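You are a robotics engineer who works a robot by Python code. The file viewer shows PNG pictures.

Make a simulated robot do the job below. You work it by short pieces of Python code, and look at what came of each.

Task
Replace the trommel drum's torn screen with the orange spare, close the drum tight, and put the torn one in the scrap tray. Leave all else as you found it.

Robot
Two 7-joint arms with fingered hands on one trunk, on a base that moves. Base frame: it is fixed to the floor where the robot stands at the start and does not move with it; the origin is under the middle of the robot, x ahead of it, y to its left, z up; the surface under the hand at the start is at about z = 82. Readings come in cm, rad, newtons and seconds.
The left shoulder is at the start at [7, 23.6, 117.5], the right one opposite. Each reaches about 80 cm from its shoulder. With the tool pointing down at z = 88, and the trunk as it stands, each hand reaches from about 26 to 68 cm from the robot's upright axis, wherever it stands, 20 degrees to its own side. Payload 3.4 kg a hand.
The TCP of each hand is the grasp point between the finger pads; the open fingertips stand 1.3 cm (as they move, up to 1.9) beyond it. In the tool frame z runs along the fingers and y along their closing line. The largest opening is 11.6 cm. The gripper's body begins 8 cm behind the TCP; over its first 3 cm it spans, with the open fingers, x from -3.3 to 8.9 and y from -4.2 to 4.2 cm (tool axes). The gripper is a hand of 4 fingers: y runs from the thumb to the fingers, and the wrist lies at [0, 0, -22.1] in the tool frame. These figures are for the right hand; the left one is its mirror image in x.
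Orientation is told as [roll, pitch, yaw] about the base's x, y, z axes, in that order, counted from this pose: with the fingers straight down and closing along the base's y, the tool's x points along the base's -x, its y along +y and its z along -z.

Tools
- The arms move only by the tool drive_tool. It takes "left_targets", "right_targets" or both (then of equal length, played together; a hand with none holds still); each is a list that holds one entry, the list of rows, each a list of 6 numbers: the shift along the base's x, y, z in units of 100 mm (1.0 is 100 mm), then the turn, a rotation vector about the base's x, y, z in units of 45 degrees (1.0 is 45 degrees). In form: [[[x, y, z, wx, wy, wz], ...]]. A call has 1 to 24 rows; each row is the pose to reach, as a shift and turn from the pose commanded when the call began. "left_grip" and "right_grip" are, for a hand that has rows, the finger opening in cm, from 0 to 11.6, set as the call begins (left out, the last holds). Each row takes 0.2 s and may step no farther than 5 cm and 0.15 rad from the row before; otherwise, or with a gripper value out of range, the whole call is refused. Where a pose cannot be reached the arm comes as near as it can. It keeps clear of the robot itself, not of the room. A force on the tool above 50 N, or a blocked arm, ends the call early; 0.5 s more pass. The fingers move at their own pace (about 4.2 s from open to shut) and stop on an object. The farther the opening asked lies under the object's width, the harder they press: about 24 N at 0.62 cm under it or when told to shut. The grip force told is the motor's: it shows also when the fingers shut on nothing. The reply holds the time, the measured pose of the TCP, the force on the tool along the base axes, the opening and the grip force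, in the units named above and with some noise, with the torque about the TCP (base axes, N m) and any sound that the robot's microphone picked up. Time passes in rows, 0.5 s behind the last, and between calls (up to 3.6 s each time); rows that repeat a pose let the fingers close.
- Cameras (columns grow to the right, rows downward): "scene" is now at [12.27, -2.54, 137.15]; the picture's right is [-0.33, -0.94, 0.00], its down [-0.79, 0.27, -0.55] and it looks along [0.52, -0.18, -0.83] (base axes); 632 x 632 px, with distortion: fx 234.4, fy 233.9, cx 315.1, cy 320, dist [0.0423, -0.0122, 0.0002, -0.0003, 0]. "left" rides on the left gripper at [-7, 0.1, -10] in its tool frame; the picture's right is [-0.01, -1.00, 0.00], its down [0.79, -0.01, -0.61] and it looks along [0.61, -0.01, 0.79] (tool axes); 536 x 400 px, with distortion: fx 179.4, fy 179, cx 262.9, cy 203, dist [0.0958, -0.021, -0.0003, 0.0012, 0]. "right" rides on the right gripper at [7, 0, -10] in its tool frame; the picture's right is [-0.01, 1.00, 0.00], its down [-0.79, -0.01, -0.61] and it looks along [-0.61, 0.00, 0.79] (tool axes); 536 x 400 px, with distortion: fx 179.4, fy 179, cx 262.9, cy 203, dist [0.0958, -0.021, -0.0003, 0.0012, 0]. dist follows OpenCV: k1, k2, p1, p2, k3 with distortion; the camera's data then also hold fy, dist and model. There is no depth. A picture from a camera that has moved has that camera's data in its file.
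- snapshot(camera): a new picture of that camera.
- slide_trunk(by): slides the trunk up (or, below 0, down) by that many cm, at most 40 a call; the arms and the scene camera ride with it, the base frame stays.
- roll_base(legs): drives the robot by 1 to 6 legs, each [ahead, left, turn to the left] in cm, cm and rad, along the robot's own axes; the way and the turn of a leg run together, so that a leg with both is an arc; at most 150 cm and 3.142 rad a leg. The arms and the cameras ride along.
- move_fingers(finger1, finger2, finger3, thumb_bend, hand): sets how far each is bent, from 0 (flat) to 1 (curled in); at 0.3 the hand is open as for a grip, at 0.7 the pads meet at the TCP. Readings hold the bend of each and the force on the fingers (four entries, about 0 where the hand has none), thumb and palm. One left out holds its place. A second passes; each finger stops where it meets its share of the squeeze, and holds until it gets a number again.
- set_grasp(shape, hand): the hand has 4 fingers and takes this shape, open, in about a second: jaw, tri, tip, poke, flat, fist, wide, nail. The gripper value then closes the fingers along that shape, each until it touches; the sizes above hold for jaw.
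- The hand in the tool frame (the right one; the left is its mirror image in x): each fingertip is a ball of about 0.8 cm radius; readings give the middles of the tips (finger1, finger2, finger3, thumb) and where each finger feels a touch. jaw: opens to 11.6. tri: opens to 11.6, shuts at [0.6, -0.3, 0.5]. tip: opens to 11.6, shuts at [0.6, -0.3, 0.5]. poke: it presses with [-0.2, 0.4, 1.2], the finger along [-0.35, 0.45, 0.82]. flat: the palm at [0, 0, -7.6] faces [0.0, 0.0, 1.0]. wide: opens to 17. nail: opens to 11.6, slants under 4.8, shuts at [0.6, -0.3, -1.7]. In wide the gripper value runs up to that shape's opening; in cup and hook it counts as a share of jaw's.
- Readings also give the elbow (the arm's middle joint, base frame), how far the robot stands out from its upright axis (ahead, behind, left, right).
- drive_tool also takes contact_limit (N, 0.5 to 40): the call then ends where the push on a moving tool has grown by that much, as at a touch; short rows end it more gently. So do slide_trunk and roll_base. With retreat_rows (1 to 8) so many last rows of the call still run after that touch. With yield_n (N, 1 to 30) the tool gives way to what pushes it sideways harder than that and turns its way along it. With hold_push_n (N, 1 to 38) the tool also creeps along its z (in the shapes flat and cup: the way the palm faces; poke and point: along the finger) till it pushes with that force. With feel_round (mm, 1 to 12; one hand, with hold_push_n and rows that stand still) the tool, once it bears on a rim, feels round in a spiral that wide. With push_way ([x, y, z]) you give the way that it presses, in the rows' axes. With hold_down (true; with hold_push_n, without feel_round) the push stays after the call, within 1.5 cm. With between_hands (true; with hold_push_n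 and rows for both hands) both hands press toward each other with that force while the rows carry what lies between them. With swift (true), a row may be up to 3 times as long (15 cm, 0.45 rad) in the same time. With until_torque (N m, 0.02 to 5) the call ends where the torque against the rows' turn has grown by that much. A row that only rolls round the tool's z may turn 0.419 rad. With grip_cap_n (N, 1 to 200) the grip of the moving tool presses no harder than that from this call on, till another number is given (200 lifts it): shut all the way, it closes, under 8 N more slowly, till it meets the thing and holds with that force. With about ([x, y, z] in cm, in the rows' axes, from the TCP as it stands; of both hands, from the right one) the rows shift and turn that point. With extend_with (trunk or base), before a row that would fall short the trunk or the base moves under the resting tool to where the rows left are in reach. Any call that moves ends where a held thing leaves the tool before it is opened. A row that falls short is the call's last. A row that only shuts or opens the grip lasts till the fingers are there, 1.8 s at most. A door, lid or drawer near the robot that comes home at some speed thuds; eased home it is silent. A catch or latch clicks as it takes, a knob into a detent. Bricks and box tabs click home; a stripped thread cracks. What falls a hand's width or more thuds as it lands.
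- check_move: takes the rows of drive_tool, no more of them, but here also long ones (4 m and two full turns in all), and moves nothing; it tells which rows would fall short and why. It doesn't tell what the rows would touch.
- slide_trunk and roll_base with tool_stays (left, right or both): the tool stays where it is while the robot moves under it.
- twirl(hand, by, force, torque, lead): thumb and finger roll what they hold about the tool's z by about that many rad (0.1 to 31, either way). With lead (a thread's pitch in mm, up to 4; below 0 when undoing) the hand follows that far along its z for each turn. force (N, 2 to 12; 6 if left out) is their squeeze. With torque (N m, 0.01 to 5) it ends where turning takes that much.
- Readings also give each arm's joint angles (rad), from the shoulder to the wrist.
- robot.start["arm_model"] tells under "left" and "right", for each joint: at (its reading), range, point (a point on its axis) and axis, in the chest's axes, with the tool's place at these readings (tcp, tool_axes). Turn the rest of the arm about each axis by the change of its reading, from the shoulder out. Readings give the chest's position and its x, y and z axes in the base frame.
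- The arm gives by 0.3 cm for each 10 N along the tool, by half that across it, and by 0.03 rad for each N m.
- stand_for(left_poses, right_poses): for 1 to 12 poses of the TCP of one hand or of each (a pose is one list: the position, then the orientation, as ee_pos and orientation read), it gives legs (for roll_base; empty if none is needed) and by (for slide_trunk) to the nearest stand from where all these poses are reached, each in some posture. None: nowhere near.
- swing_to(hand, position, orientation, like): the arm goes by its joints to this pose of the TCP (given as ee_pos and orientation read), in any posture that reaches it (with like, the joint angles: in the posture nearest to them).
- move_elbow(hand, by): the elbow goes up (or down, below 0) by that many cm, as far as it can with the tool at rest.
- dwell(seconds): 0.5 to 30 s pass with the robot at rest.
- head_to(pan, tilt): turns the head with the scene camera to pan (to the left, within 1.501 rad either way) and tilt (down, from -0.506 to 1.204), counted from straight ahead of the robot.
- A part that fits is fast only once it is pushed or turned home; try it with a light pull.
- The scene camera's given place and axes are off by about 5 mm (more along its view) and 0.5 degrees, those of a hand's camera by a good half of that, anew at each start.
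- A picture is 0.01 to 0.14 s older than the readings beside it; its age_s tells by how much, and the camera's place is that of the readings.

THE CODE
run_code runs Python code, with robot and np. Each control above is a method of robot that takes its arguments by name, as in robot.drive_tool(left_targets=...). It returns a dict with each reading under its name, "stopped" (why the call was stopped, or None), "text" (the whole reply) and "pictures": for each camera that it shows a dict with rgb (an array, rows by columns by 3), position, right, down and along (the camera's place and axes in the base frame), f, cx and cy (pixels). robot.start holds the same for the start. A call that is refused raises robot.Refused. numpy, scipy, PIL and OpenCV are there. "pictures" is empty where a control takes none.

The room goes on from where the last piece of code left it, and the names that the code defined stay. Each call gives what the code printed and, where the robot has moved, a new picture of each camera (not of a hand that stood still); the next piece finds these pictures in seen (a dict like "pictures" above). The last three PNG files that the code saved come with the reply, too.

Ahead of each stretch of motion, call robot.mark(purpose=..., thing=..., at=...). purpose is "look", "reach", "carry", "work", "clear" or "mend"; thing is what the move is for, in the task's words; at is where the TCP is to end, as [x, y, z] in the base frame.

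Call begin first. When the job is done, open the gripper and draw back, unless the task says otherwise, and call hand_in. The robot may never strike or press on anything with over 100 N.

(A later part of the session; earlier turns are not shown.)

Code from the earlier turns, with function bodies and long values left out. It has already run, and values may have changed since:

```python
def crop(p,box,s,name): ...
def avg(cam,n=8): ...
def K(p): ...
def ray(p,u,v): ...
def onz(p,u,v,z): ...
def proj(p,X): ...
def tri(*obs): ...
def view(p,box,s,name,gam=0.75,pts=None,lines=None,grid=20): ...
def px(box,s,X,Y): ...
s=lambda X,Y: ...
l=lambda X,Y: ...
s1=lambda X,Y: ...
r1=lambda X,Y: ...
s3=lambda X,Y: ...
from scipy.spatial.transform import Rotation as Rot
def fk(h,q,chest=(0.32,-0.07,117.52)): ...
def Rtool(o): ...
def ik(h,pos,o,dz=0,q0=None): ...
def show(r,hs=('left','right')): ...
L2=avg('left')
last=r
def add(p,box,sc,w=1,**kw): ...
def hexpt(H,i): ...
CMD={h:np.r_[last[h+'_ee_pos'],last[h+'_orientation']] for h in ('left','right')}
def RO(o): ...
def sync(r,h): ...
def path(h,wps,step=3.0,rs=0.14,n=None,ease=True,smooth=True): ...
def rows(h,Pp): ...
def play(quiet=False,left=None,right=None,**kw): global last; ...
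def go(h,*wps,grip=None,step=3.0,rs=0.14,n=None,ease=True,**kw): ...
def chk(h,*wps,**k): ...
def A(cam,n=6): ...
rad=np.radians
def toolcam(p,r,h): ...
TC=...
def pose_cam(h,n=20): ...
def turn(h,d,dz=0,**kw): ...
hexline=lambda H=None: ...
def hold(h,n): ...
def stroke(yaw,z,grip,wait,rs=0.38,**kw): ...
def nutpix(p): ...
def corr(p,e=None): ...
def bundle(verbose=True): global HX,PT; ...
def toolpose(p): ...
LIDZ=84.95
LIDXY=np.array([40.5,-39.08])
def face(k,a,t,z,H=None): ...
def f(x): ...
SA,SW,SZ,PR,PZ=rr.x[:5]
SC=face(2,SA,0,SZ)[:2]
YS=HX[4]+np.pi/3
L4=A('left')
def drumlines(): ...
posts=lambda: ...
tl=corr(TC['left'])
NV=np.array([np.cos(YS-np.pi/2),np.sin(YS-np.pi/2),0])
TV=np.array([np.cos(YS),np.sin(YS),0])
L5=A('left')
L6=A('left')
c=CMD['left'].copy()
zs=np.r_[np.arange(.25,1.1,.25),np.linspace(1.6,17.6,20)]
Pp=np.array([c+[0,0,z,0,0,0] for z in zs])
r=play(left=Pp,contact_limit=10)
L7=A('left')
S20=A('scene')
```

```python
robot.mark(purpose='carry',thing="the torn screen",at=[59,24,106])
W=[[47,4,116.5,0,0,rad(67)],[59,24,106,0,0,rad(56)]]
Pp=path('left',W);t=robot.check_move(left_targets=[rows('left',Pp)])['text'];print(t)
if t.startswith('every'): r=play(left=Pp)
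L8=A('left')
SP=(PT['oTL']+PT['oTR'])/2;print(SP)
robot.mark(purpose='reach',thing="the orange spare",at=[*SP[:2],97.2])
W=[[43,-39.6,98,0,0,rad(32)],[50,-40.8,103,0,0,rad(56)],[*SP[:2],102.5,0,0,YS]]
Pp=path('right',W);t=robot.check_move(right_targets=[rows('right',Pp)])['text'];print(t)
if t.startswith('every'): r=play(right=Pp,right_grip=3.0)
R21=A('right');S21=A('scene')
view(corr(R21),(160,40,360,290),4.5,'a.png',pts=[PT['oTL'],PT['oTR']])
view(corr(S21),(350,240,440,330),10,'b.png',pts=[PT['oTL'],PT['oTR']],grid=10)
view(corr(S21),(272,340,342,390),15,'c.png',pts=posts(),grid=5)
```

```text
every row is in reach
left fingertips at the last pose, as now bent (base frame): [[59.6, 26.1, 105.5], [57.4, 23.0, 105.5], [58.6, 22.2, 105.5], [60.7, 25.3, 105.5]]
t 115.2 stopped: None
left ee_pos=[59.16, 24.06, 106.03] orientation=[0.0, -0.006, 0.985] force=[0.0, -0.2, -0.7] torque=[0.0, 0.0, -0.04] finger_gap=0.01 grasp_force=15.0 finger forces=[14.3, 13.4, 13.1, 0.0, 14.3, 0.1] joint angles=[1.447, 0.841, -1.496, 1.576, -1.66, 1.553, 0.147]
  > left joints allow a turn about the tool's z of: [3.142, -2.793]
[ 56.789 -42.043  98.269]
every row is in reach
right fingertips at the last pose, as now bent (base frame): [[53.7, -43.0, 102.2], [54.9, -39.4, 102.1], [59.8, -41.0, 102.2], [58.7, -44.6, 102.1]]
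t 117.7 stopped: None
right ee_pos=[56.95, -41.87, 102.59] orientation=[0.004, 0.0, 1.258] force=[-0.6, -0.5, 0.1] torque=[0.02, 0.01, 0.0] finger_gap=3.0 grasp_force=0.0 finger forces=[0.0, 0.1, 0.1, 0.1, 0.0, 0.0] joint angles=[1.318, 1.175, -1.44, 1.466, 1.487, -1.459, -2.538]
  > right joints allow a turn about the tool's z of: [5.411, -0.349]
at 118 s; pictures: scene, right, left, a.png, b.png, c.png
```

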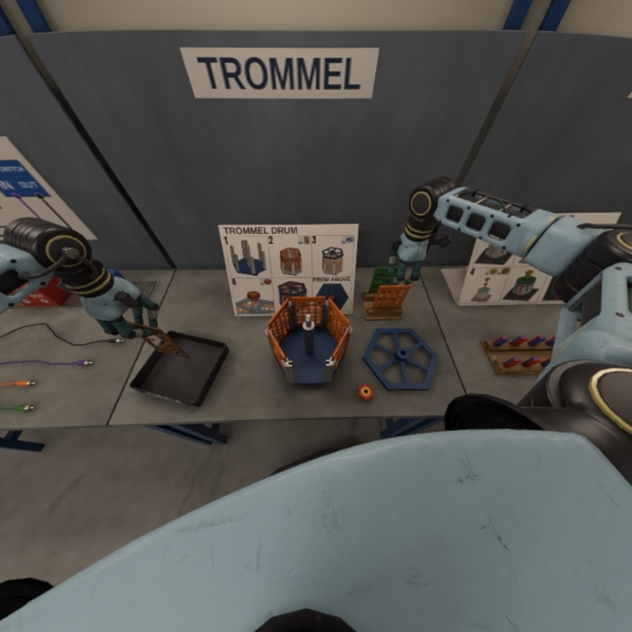

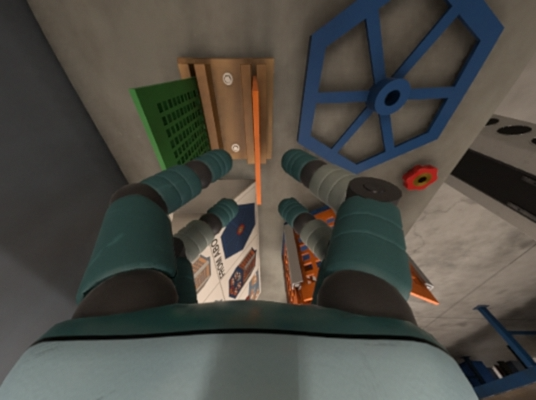

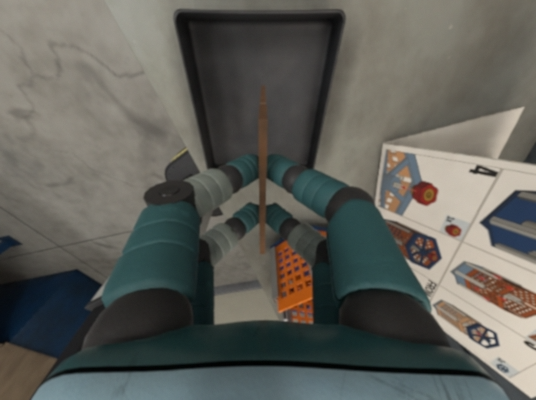

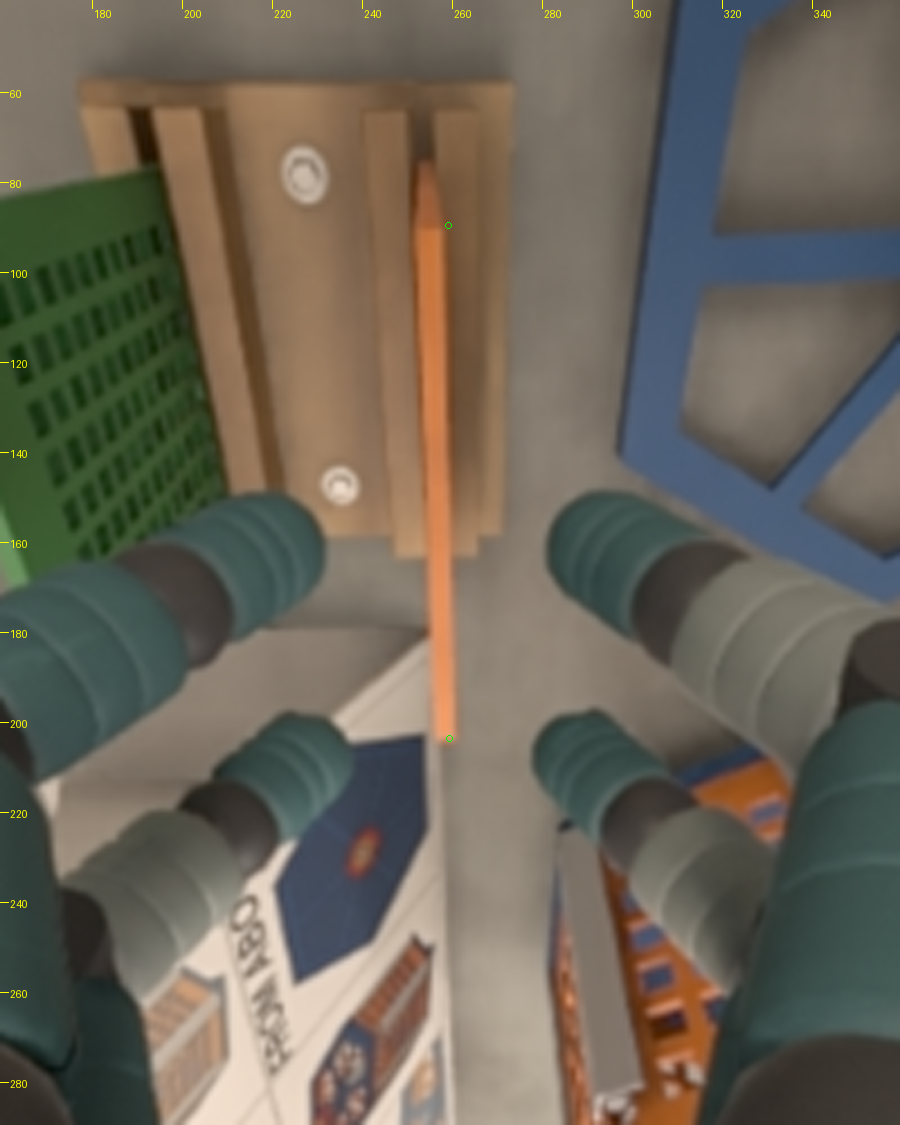

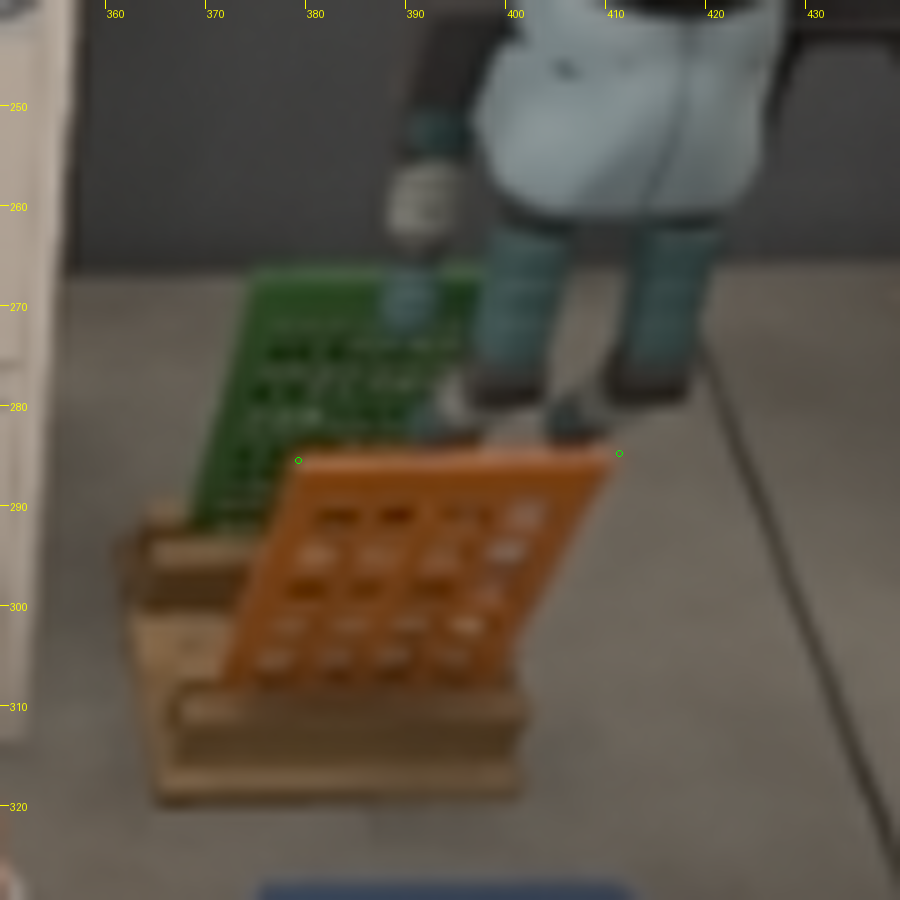

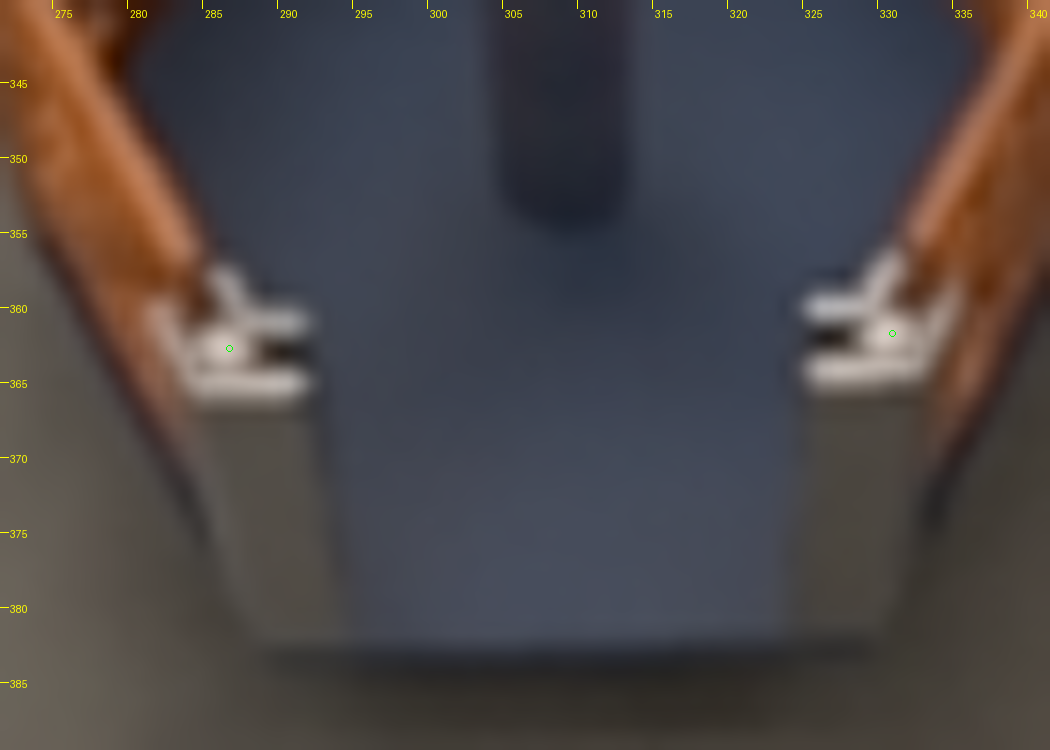

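```python
tc=corr(TC['right'])
for z in (4.1,4.3,4.5):
    a,b=[onz(tc,*px((160,40),4.5,*q),z) for q in [(429,229),(444.5,743)]];print(z,a,b,np.linalg.norm(a-b),(a+b)/2)
print('bottom',onz(tc,*px((160,40),4.5,425,160),19.8),pose_cam('right',1))
a,b=[onz(tc,*px((160,40),4.5,*q),4.35) for q in [(429,229),(444.5,743)]]
m=(a+b)/2;dw=Rtool(CMD['right'][3:])@np.r_[m[:2],0];print(dw,np.degrees(np.arctan2(a[1]-b[1],a[0]-b[0])))
CMD['right'][:3]=np.mean([last['right_ee_pos'],pose_cam('right',1)[:3],CMD['right'][:3]],0)
SPG=CMD['right'][:2]+dw[:2]
r=go('right',[*SPG,97.3],grip=1.8,step=1.2)
R22=A('right');view(corr(R22),(160,60,360,290),4.5,'a.png')
```

```text
4.1 [ 5.02  -0.118  4.1  ] [-4.493 -0.102  4.1  ] 9.513187564008783 [ 0.263 -0.11   4.1  ]
4.3 [ 4.998 -0.125  4.3  ] [-4.651 -0.109  4.3  ] 9.648327974819264 [ 0.174 -0.117  4.3  ]
4.5 [ 4.976 -0.133  4.5  ] [-4.808 -0.117  4.5  ] 9.783468385629744 [ 0.084 -0.125  4.5  ]
bottom [ 4.919 -0.787 19.8  ] [ 56.959 -41.834 102.56    0.002   0.003   1.256]
[ 0.066 -0.181  0.   ] -0.09691186045698952
t 119.3 stopped: None
right ee_pos=[56.92, -42.22, 97.47] orientation=[0.004, -0.002, 1.258] force=[-0.4, 0.2, -0.4] torque=[-0.02, -0.02, 0.02] finger_gap=1.74 grasp_force=0.0 finger forces=[0.1, 0.1, 0.0, 0.0, 0.1, 0.0] joint angles=[1.222, 1.14, -1.461, 1.4, 1.464, -1.342, -2.56]
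  > right joints allow a turn about the tool's z of: [5.585, -0.349]
at 119 s; pictures: scene, right, a.png
```

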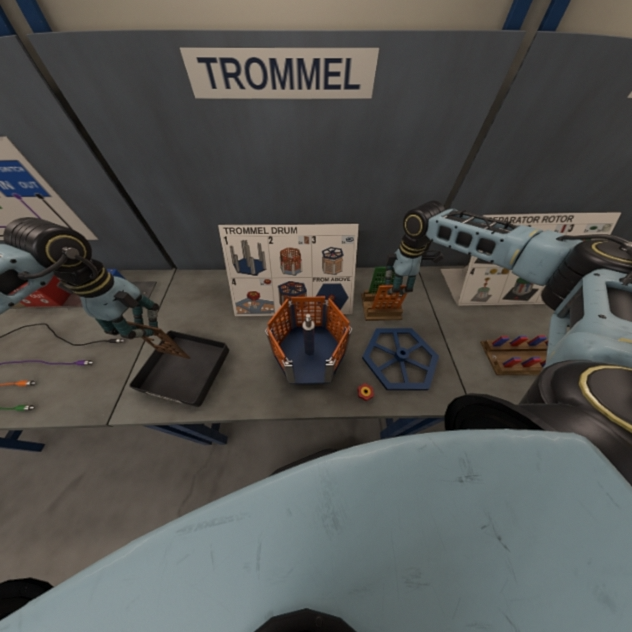

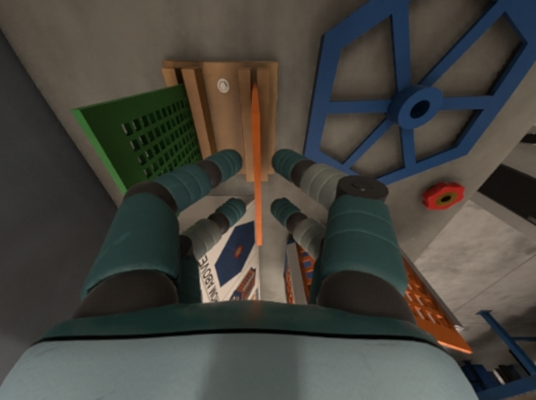

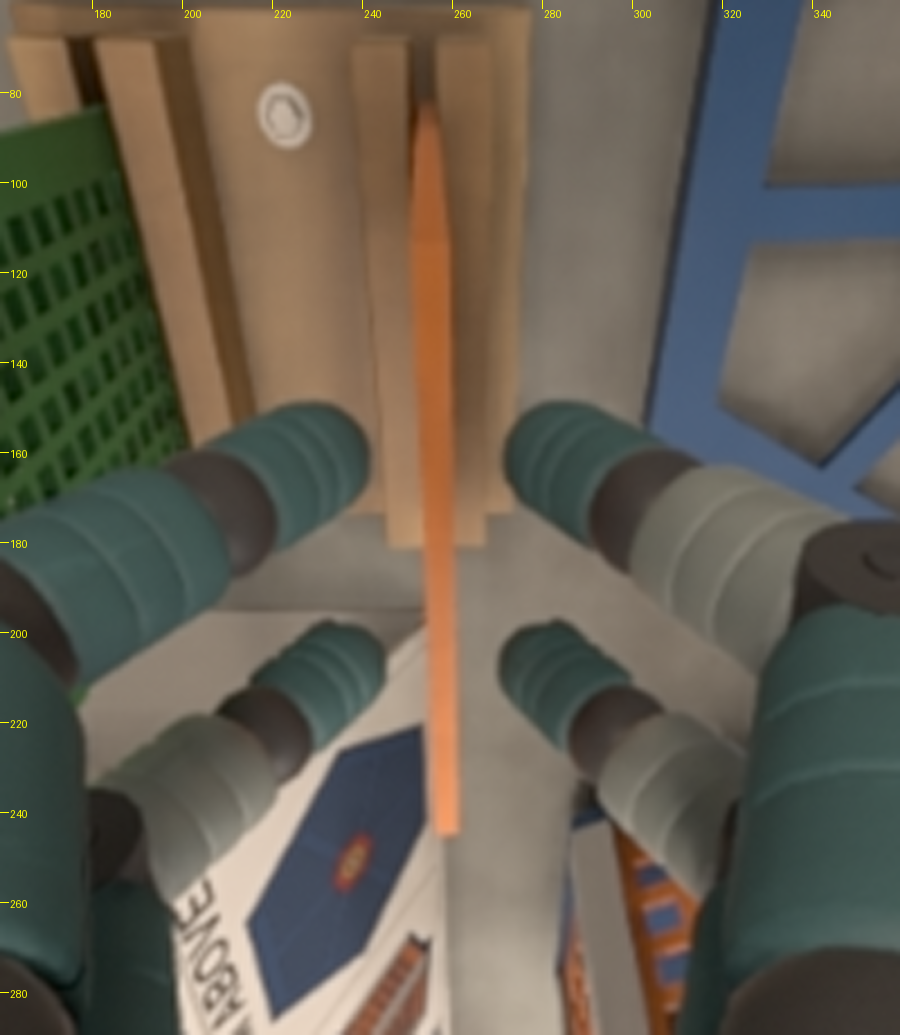

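```python
r=go('right',CMD['right'],grip=0,n=7,grip_cap_n=22)
print(r['right_fingertips'])
robot.mark(purpose='carry',thing="the orange spare",at=[*SC,99.2])
c=CMD['right'][:3].copy()
Pp=np.array([np.r_[c+NV*a+[0,0,z],CMD['right'][3:]] for a,z in [(.2,.05),(.45,.15),(.62,.4),(.65,.9),(.65,1.6),(.65,2.4),(.65,3.3),(.65,4.4),(.65,5.6),(.65,7)]])
r=play(right=Pp,contact_limit=12)
R23=A('right');view(corr(R23),(160,60,360,290),4.5,'a.png')
```

```text
t 121.7 stopped: None
right ee_pos=[56.92, -42.23, 97.48] orientation=[0.003, 0.0, 1.258] force=[0.6, 0.0, -0.1] torque=[0.01, 0.03, -0.01] finger_gap=0.1 grasp_force=21.4 finger forces=[20.1, 19.4, 19.2, 0.1, 20.6, 0.1] joint angles=[1.222, 1.14, -1.461, 1.401, 1.463, -1.342, -2.56]
  > right joints allow a turn about the tool's z of: [5.585, -0.349]
[[1.9, 0.69, 0.44], [-1.83, 0.65, 0.37], [-1.92, -0.63, 0.35], [1.91, -0.57, 0.33]]
t 125.7 stopped: None
right ee_pos=[57.6, -42.38, 104.28] orientation=[0.003, -0.002, 1.258] force=[0.7, 0.1, -0.5] torque=[0.02, 0.0, 0.0] finger_gap=0.1 grasp_force=22.1 finger forces=[20.1, 19.5, 19.4, 0.1, 20.2, 0.0] joint angles=[1.323, 1.164, -1.389, 1.436, 1.482, -1.513, -2.56]
  > right joints allow a turn about the tool's z of: [5.585, -0.349]
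at 126 s; pictures: scene, right, a.png
```

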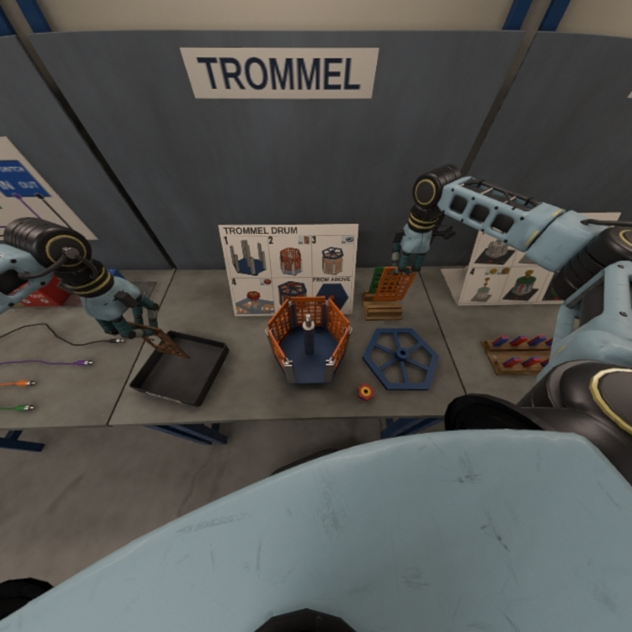

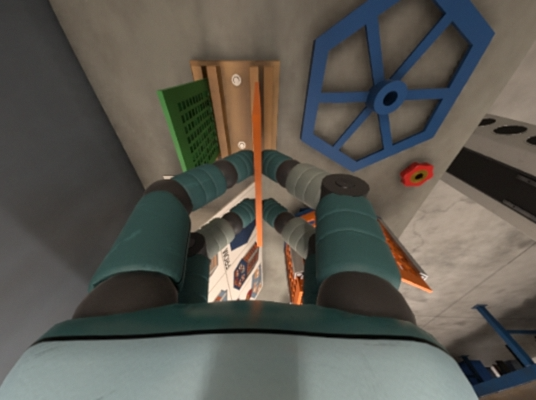

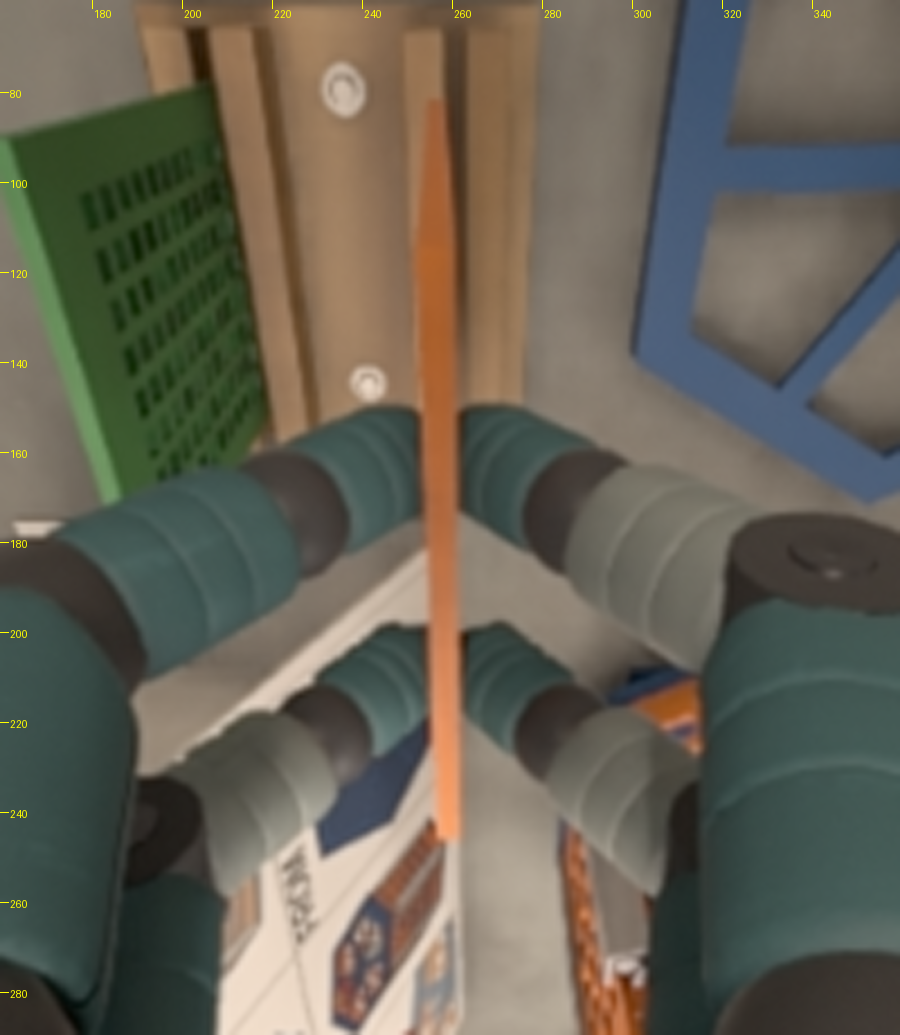

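```python
print([onz(tc,*px((160,60),4.5,X,Y),z) for X,Y,z in [(436,100,14.6),(435.5,245,-.85),(448,839,-.85)]])
CMD['right'][:3]=np.mean([last['right_ee_pos'],pose_cam('right',1)[:3],CMD['right'][:3]],0)
W=[[53,-37,113],[44.5,-25,117],[41.5,-14,117],[*SC,116]]
Pp=path('right',W,step=2.5);t=robot.check_move(right_targets=[rows('right',Pp)])['text'];print(t)
if t.startswith('every'): r=play(right=Pp)
R24=A('right');S24=A('scene',10);L24=A('left');print(pose_cam('right',1))
view(corr(R24),(210,50,310,150),9,'a.png',pts=posts(),grid=10)
view(corr(S24),(260,290,360,395),9,'b.png',pts=posts(),grid=10)
```

```text
[array([ 4.636, -0.326, 14.6  ]), array([ 4.69,  0.11, -0.85]), array([-4.732,  0.059, -0.85 ])]
every row is in reach
right fingertips at the last pose, as now bent (base frame): [[40.5, -10.9, 115.7], [41.7, -7.3, 115.7], [42.9, -7.7, 115.7], [41.8, -11.3, 115.7]]
t 130.7 stopped: None
right ee_pos=[41.75, -9.3, 116.03] orientation=[0.003, 0.0, 1.258] force=[0.3, 0.4, -0.3] torque=[0.04, 0.01, 0.03] finger_gap=0.1 grasp_force=21.8 finger forces=[20.4, 20.0, 20.0, 0.0, 20.3, 0.1] joint angles=[1.592, 0.7, -1.356, 2.194, 1.719, -1.745, -1.318]
  > right joints allow a turn about the tool's z of: [4.363, -1.571]
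[ 41.737  -9.397 115.923  -0.      0.002   1.257]
at 131 s; pictures: scene, right, a.png, b.png
```

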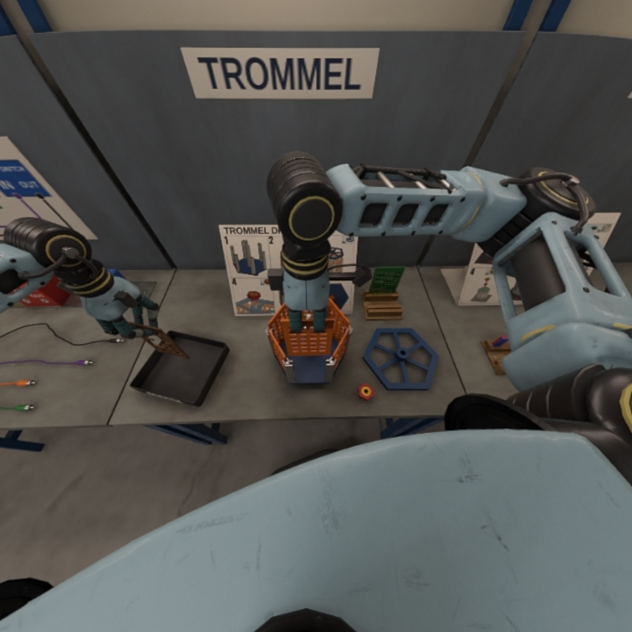

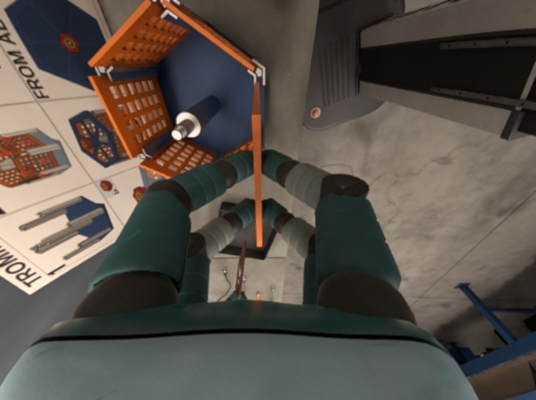

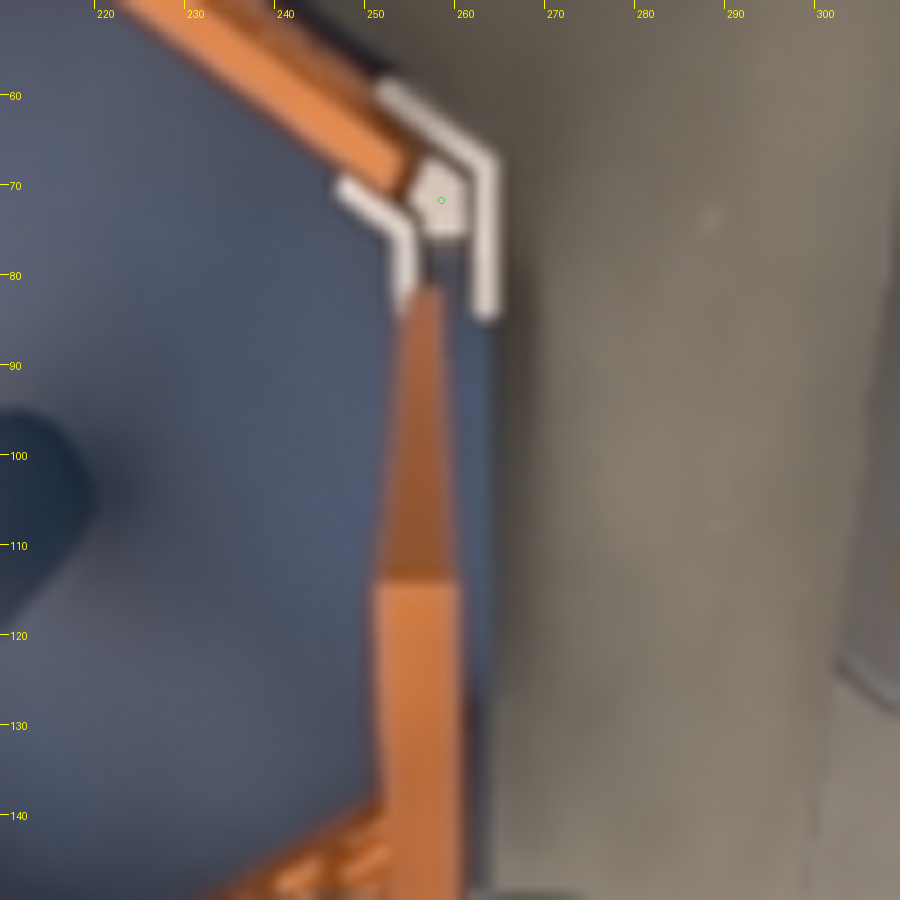

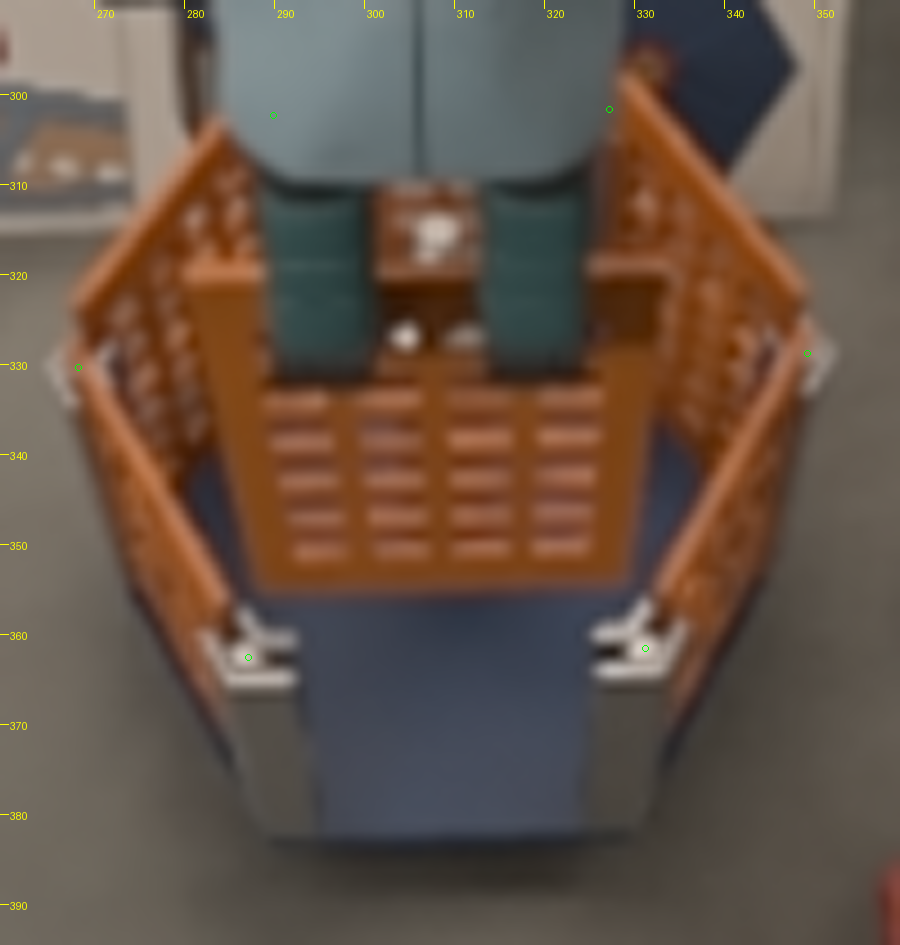

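```python
b=(210,50)
core=onz(tc,*px(b,9,445,237),116-PZ);bot=onz(tc,*px(b,9,422,285),14.6);top=onz(tc,*px(b,9,416,583),-.8)
print('core',core,'bot',bot,'top',top,'lips',onz(tc,*px(b,9,417,290),116-PZ),onz(tc,*px(b,9,473,290),116-PZ))
c=corr(S24);b=(260,290)
def onplane(p,u,v,P0,n):
    o,d=ray(p,u,v);return o+d*((P0-o)@n)/(d@n)
loc=lambda X:np.array([(X-np.r_[SC,0])@NV,(X-np.r_[SC,0])@TV,X[2]])
for q in [(258,594),(628,585)]: print('bot',loc(onplane(c,*px(b,9,*q),np.r_[SC,0]+0.0*NV,NV)),loc(onz(c,*px(b,9,*q),101.4)))
for q in [(185,272),(672,266)]: print('top',loc(onz(c,*px(b,9,*q),116.8)))
for q in [(244,657),(643,648),(297,678),(594,671)]: print('post',loc(onz(c,*px(b,9,*q),PZ)))
c=corr(S20);b=(260,280)
for q in [(233,664),(610,655)]: print('torn bot',loc(onz(c,*px(b,9,*q),102.2)))
print('torn gap',onz(tl,*px((160,60),4.5,468,185),99.15-PZ),onz(tl,*px((160,60),4.5,468,257),-.9),onz(tl,*px((160,60),4.5,462,880),-.9))
```

```text
core [ 4.922 -0.103 18.341] bot [ 4.684 -0.325 14.6  ] top [ 4.666  0.082 -0.8  ] lips [ 4.34  -0.512 18.341] [ 4.336  0.283 18.341]
bot [ -0.      4.808 101.78 ] [  0.181   4.85  101.4  ]
bot [  0.     -4.736 101.829] [  0.204  -4.771 101.4  ]
top [ -0.106   4.854 116.8  ]
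top [ -0.188  -4.826 116.8  ]
post [ 0.083  5.574 97.659]
post [ 0.081 -5.369 97.659]
post [-0.569  4.106 97.659]
post [-0.563 -3.989 97.659]
torn bot [  0.28    5.173 102.2  ]
torn bot [  0.288  -4.49  102.2  ]
torn gap [-5.336  0.084  1.491] [-5.075  0.083 -0.9  ] [ 5.037  0.076 -0.9  ]
at 131 s; pictures: none, as the robot has not moved
```

```python
o=(Rot.from_rotvec(TV*0.026)*RO(CMD['right'][3:])).as_euler('xyz')
r=go('right',np.r_[CMD['right'][:3]+0.17*NV+[0,0,-3.0],o],step=0.7)
R25=A('right');S25=A('scene',10);print(pose_cam('right',1))
view(corr(R25),(230,55,290,115),15,'a.png',pts=posts(),grid=10)
view(corr(S25),(272,335,342,385),15,'b.png',pts=posts(),grid=5)
```

```text
t 132.3 stopped: None
right ee_pos=[41.91, -9.39, 113.15] orientation=[0.025, 0.004, 1.257] force=[1.2, -0.1, -1.2] torque=[0.02, -0.04, -0.02] finger_gap=0.1 grasp_force=22.3 finger forces=[20.3, 20.1, 20.0, 0.0, 20.3, 0.0] joint angles=[1.532, 0.712, -1.398, 2.196, 1.655, -1.703, -1.339]
  > right joints allow a turn about the tool's z of: [4.363, -1.571]
[ 41.965  -9.652 113.216   0.02    0.007   1.257]
at 132 s; pictures: scene, right, a.png, b.png
```

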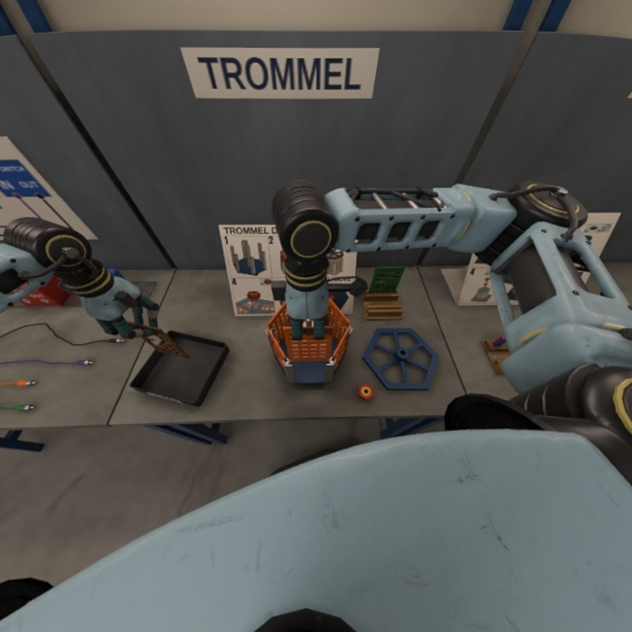

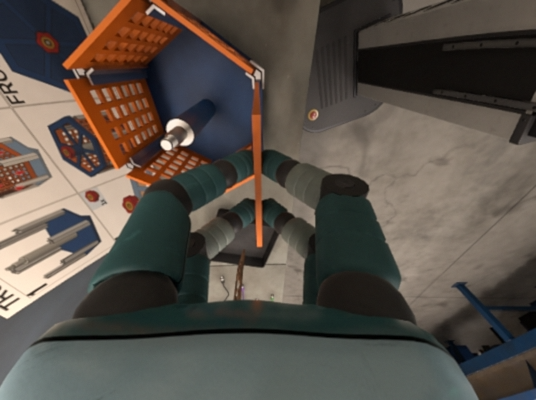

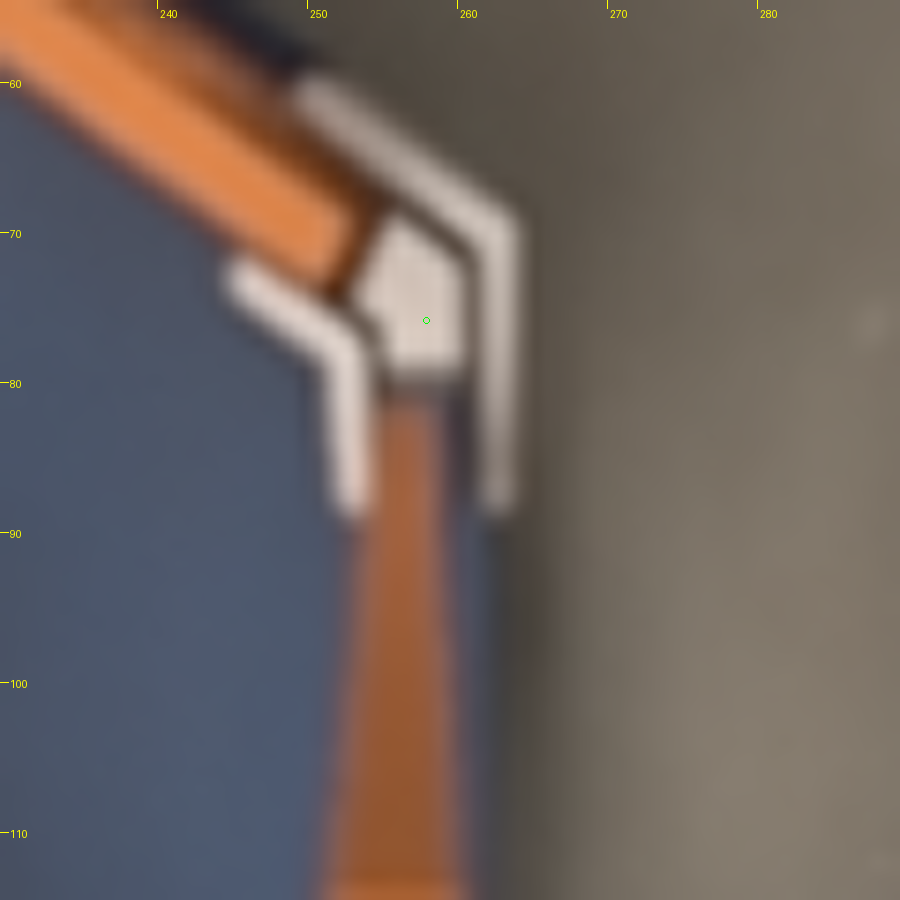

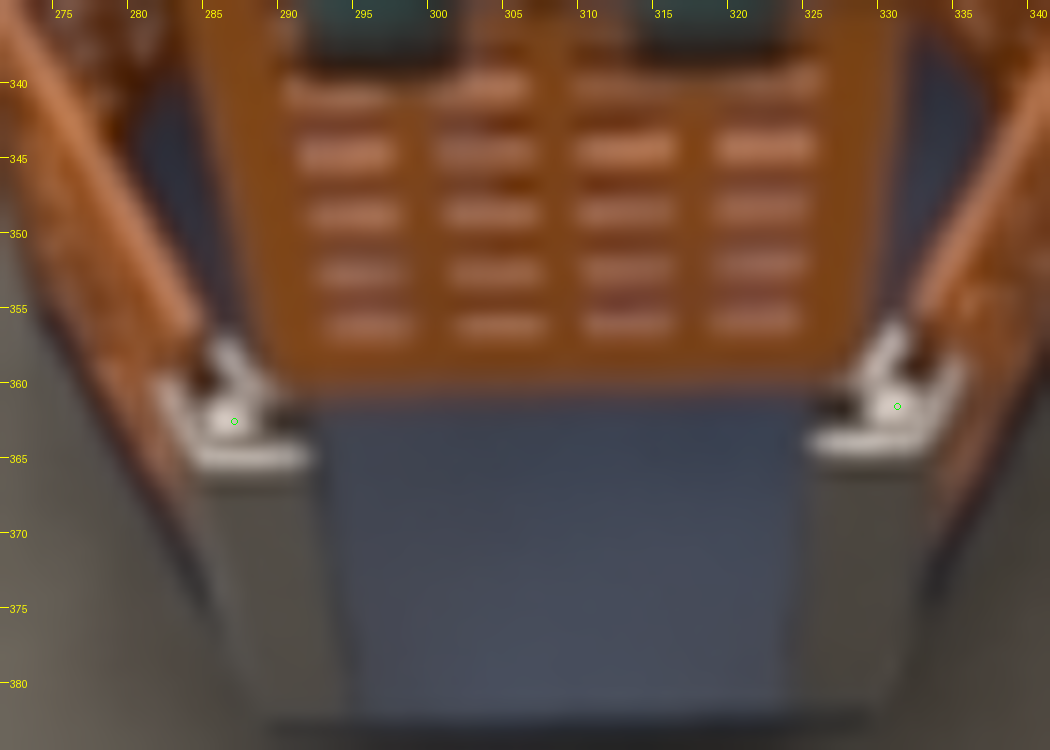

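```python
c=CMD['right'].copy();c[:3]-=0.13*NV
zs=np.r_[0.05,np.arange(.25,2.1,.25),np.arange(2.5,7.1,.5)]
r=play(right=np.array([c-[0,0,z,0,0,0] for z in zs]),contact_limit=5)
R26=A('right');S26=A('scene');print(pose_cam('right',1))
view(corr(R26),(230,55,290,125),13,'a.png',pts=posts(),grid=10)
view(corr(S26),(272,335,342,385),15,'b.png',pts=posts(),grid=5)
```

```text
t 136.6 stopped: None
right ee_pos=[41.94, -9.31, 106.07] orientation=[0.025, 0.002, 1.257] force=[-0.7, 0.2, -0.7] torque=[-0.05, 0.0, 0.01] finger_gap=0.03 grasp_force=21.8 finger forces=[19.4, 20.1, 20.6, 0.0, 18.9, 0.1] joint angles=[1.401, 0.723, -1.515, 2.199, 1.456, -1.595, -1.354]
  > right joints allow a turn about the tool's z of: [4.363, -1.571]
[ 41.89   -9.52  106.121   0.02    0.004   1.258]
at 137 s; pictures: scene, right, a.png, b.png
```

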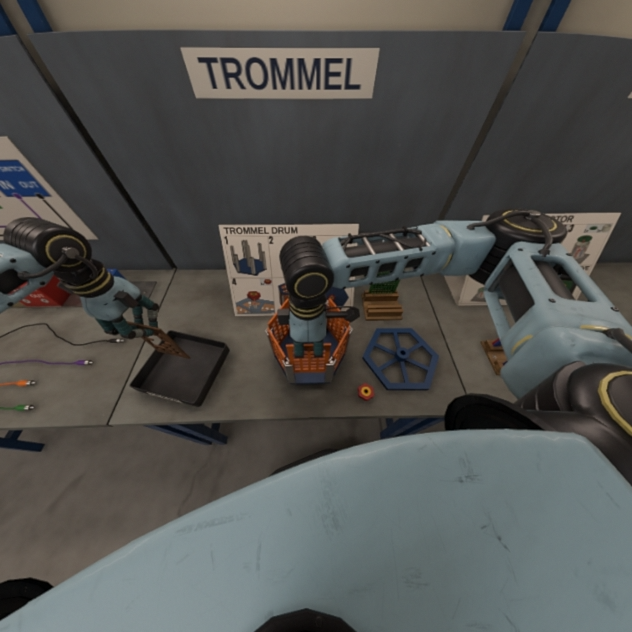

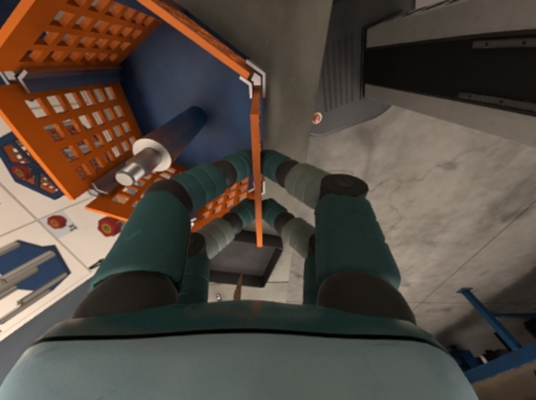

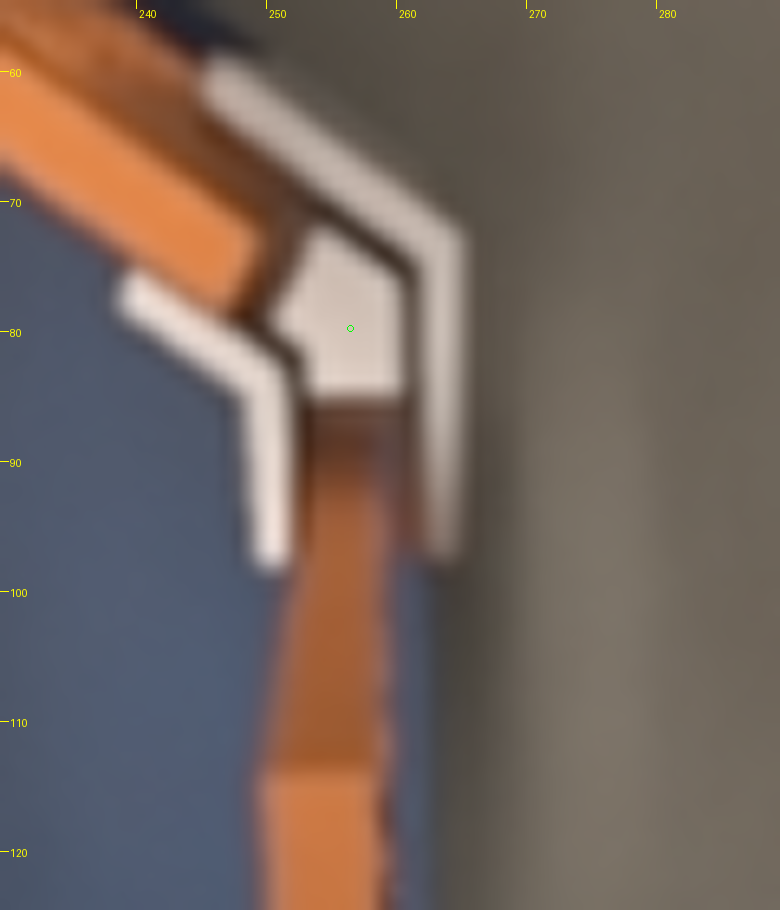

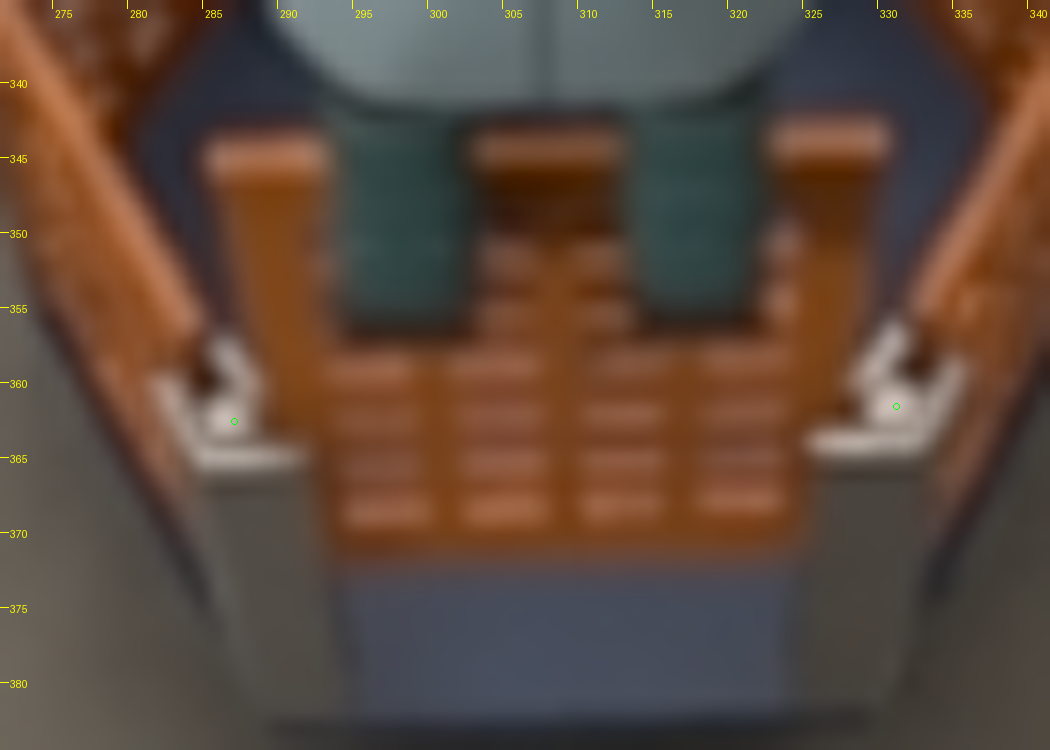

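```python
c=CMD['right'].copy();c[:3]-=0.06*NV
zs=np.r_[np.arange(.5,6.1,.5),np.arange(6.2,7.7,.15)]
r=play(right=np.array([c-[0,0,z,0,0,0] for z in zs]),contact_limit=7)
R27=A('right');S27=A('scene');print(pose_cam('right',1))
view(corr(R27),(160,50,340,290),4.5,'a.png',pts=posts(),lines=drumlines())
view(corr(S27),(272,340,342,390),15,'b.png',pts=posts(),grid=5)
```

```text
t 141.2 stopped: stopped in row 20 (right hand): the force on the tool changed by as much as was asked; the commanded pose now lies on the row's line, as far along as the tool got
right ee_pos=[41.79, -9.31, 99.35] orientation=[0.025, 0.004, 1.255] force=[1.3, -0.6, -0.6] torque=[-0.03, -0.02, -0.01] finger_gap=0.03 grasp_force=22.2 finger forces=[19.5, 20.6, 21.5, 0.0, 19.2, 0.0] joint angles=[1.293, 0.709, -1.635, 2.145, 1.281, -1.48, -1.368]
  > right joints allow a turn about the tool's z of: [4.712, -1.571]
  > stopped in row 20 (right hand): the force on the tool changed by as much as was asked; the commanded pose now lies on the row's line, as far along as the tool got
[41.846 -9.362 99.324  0.018  0.005  1.255]
at 141 s; pictures: scene, right, a.png, b.png
```

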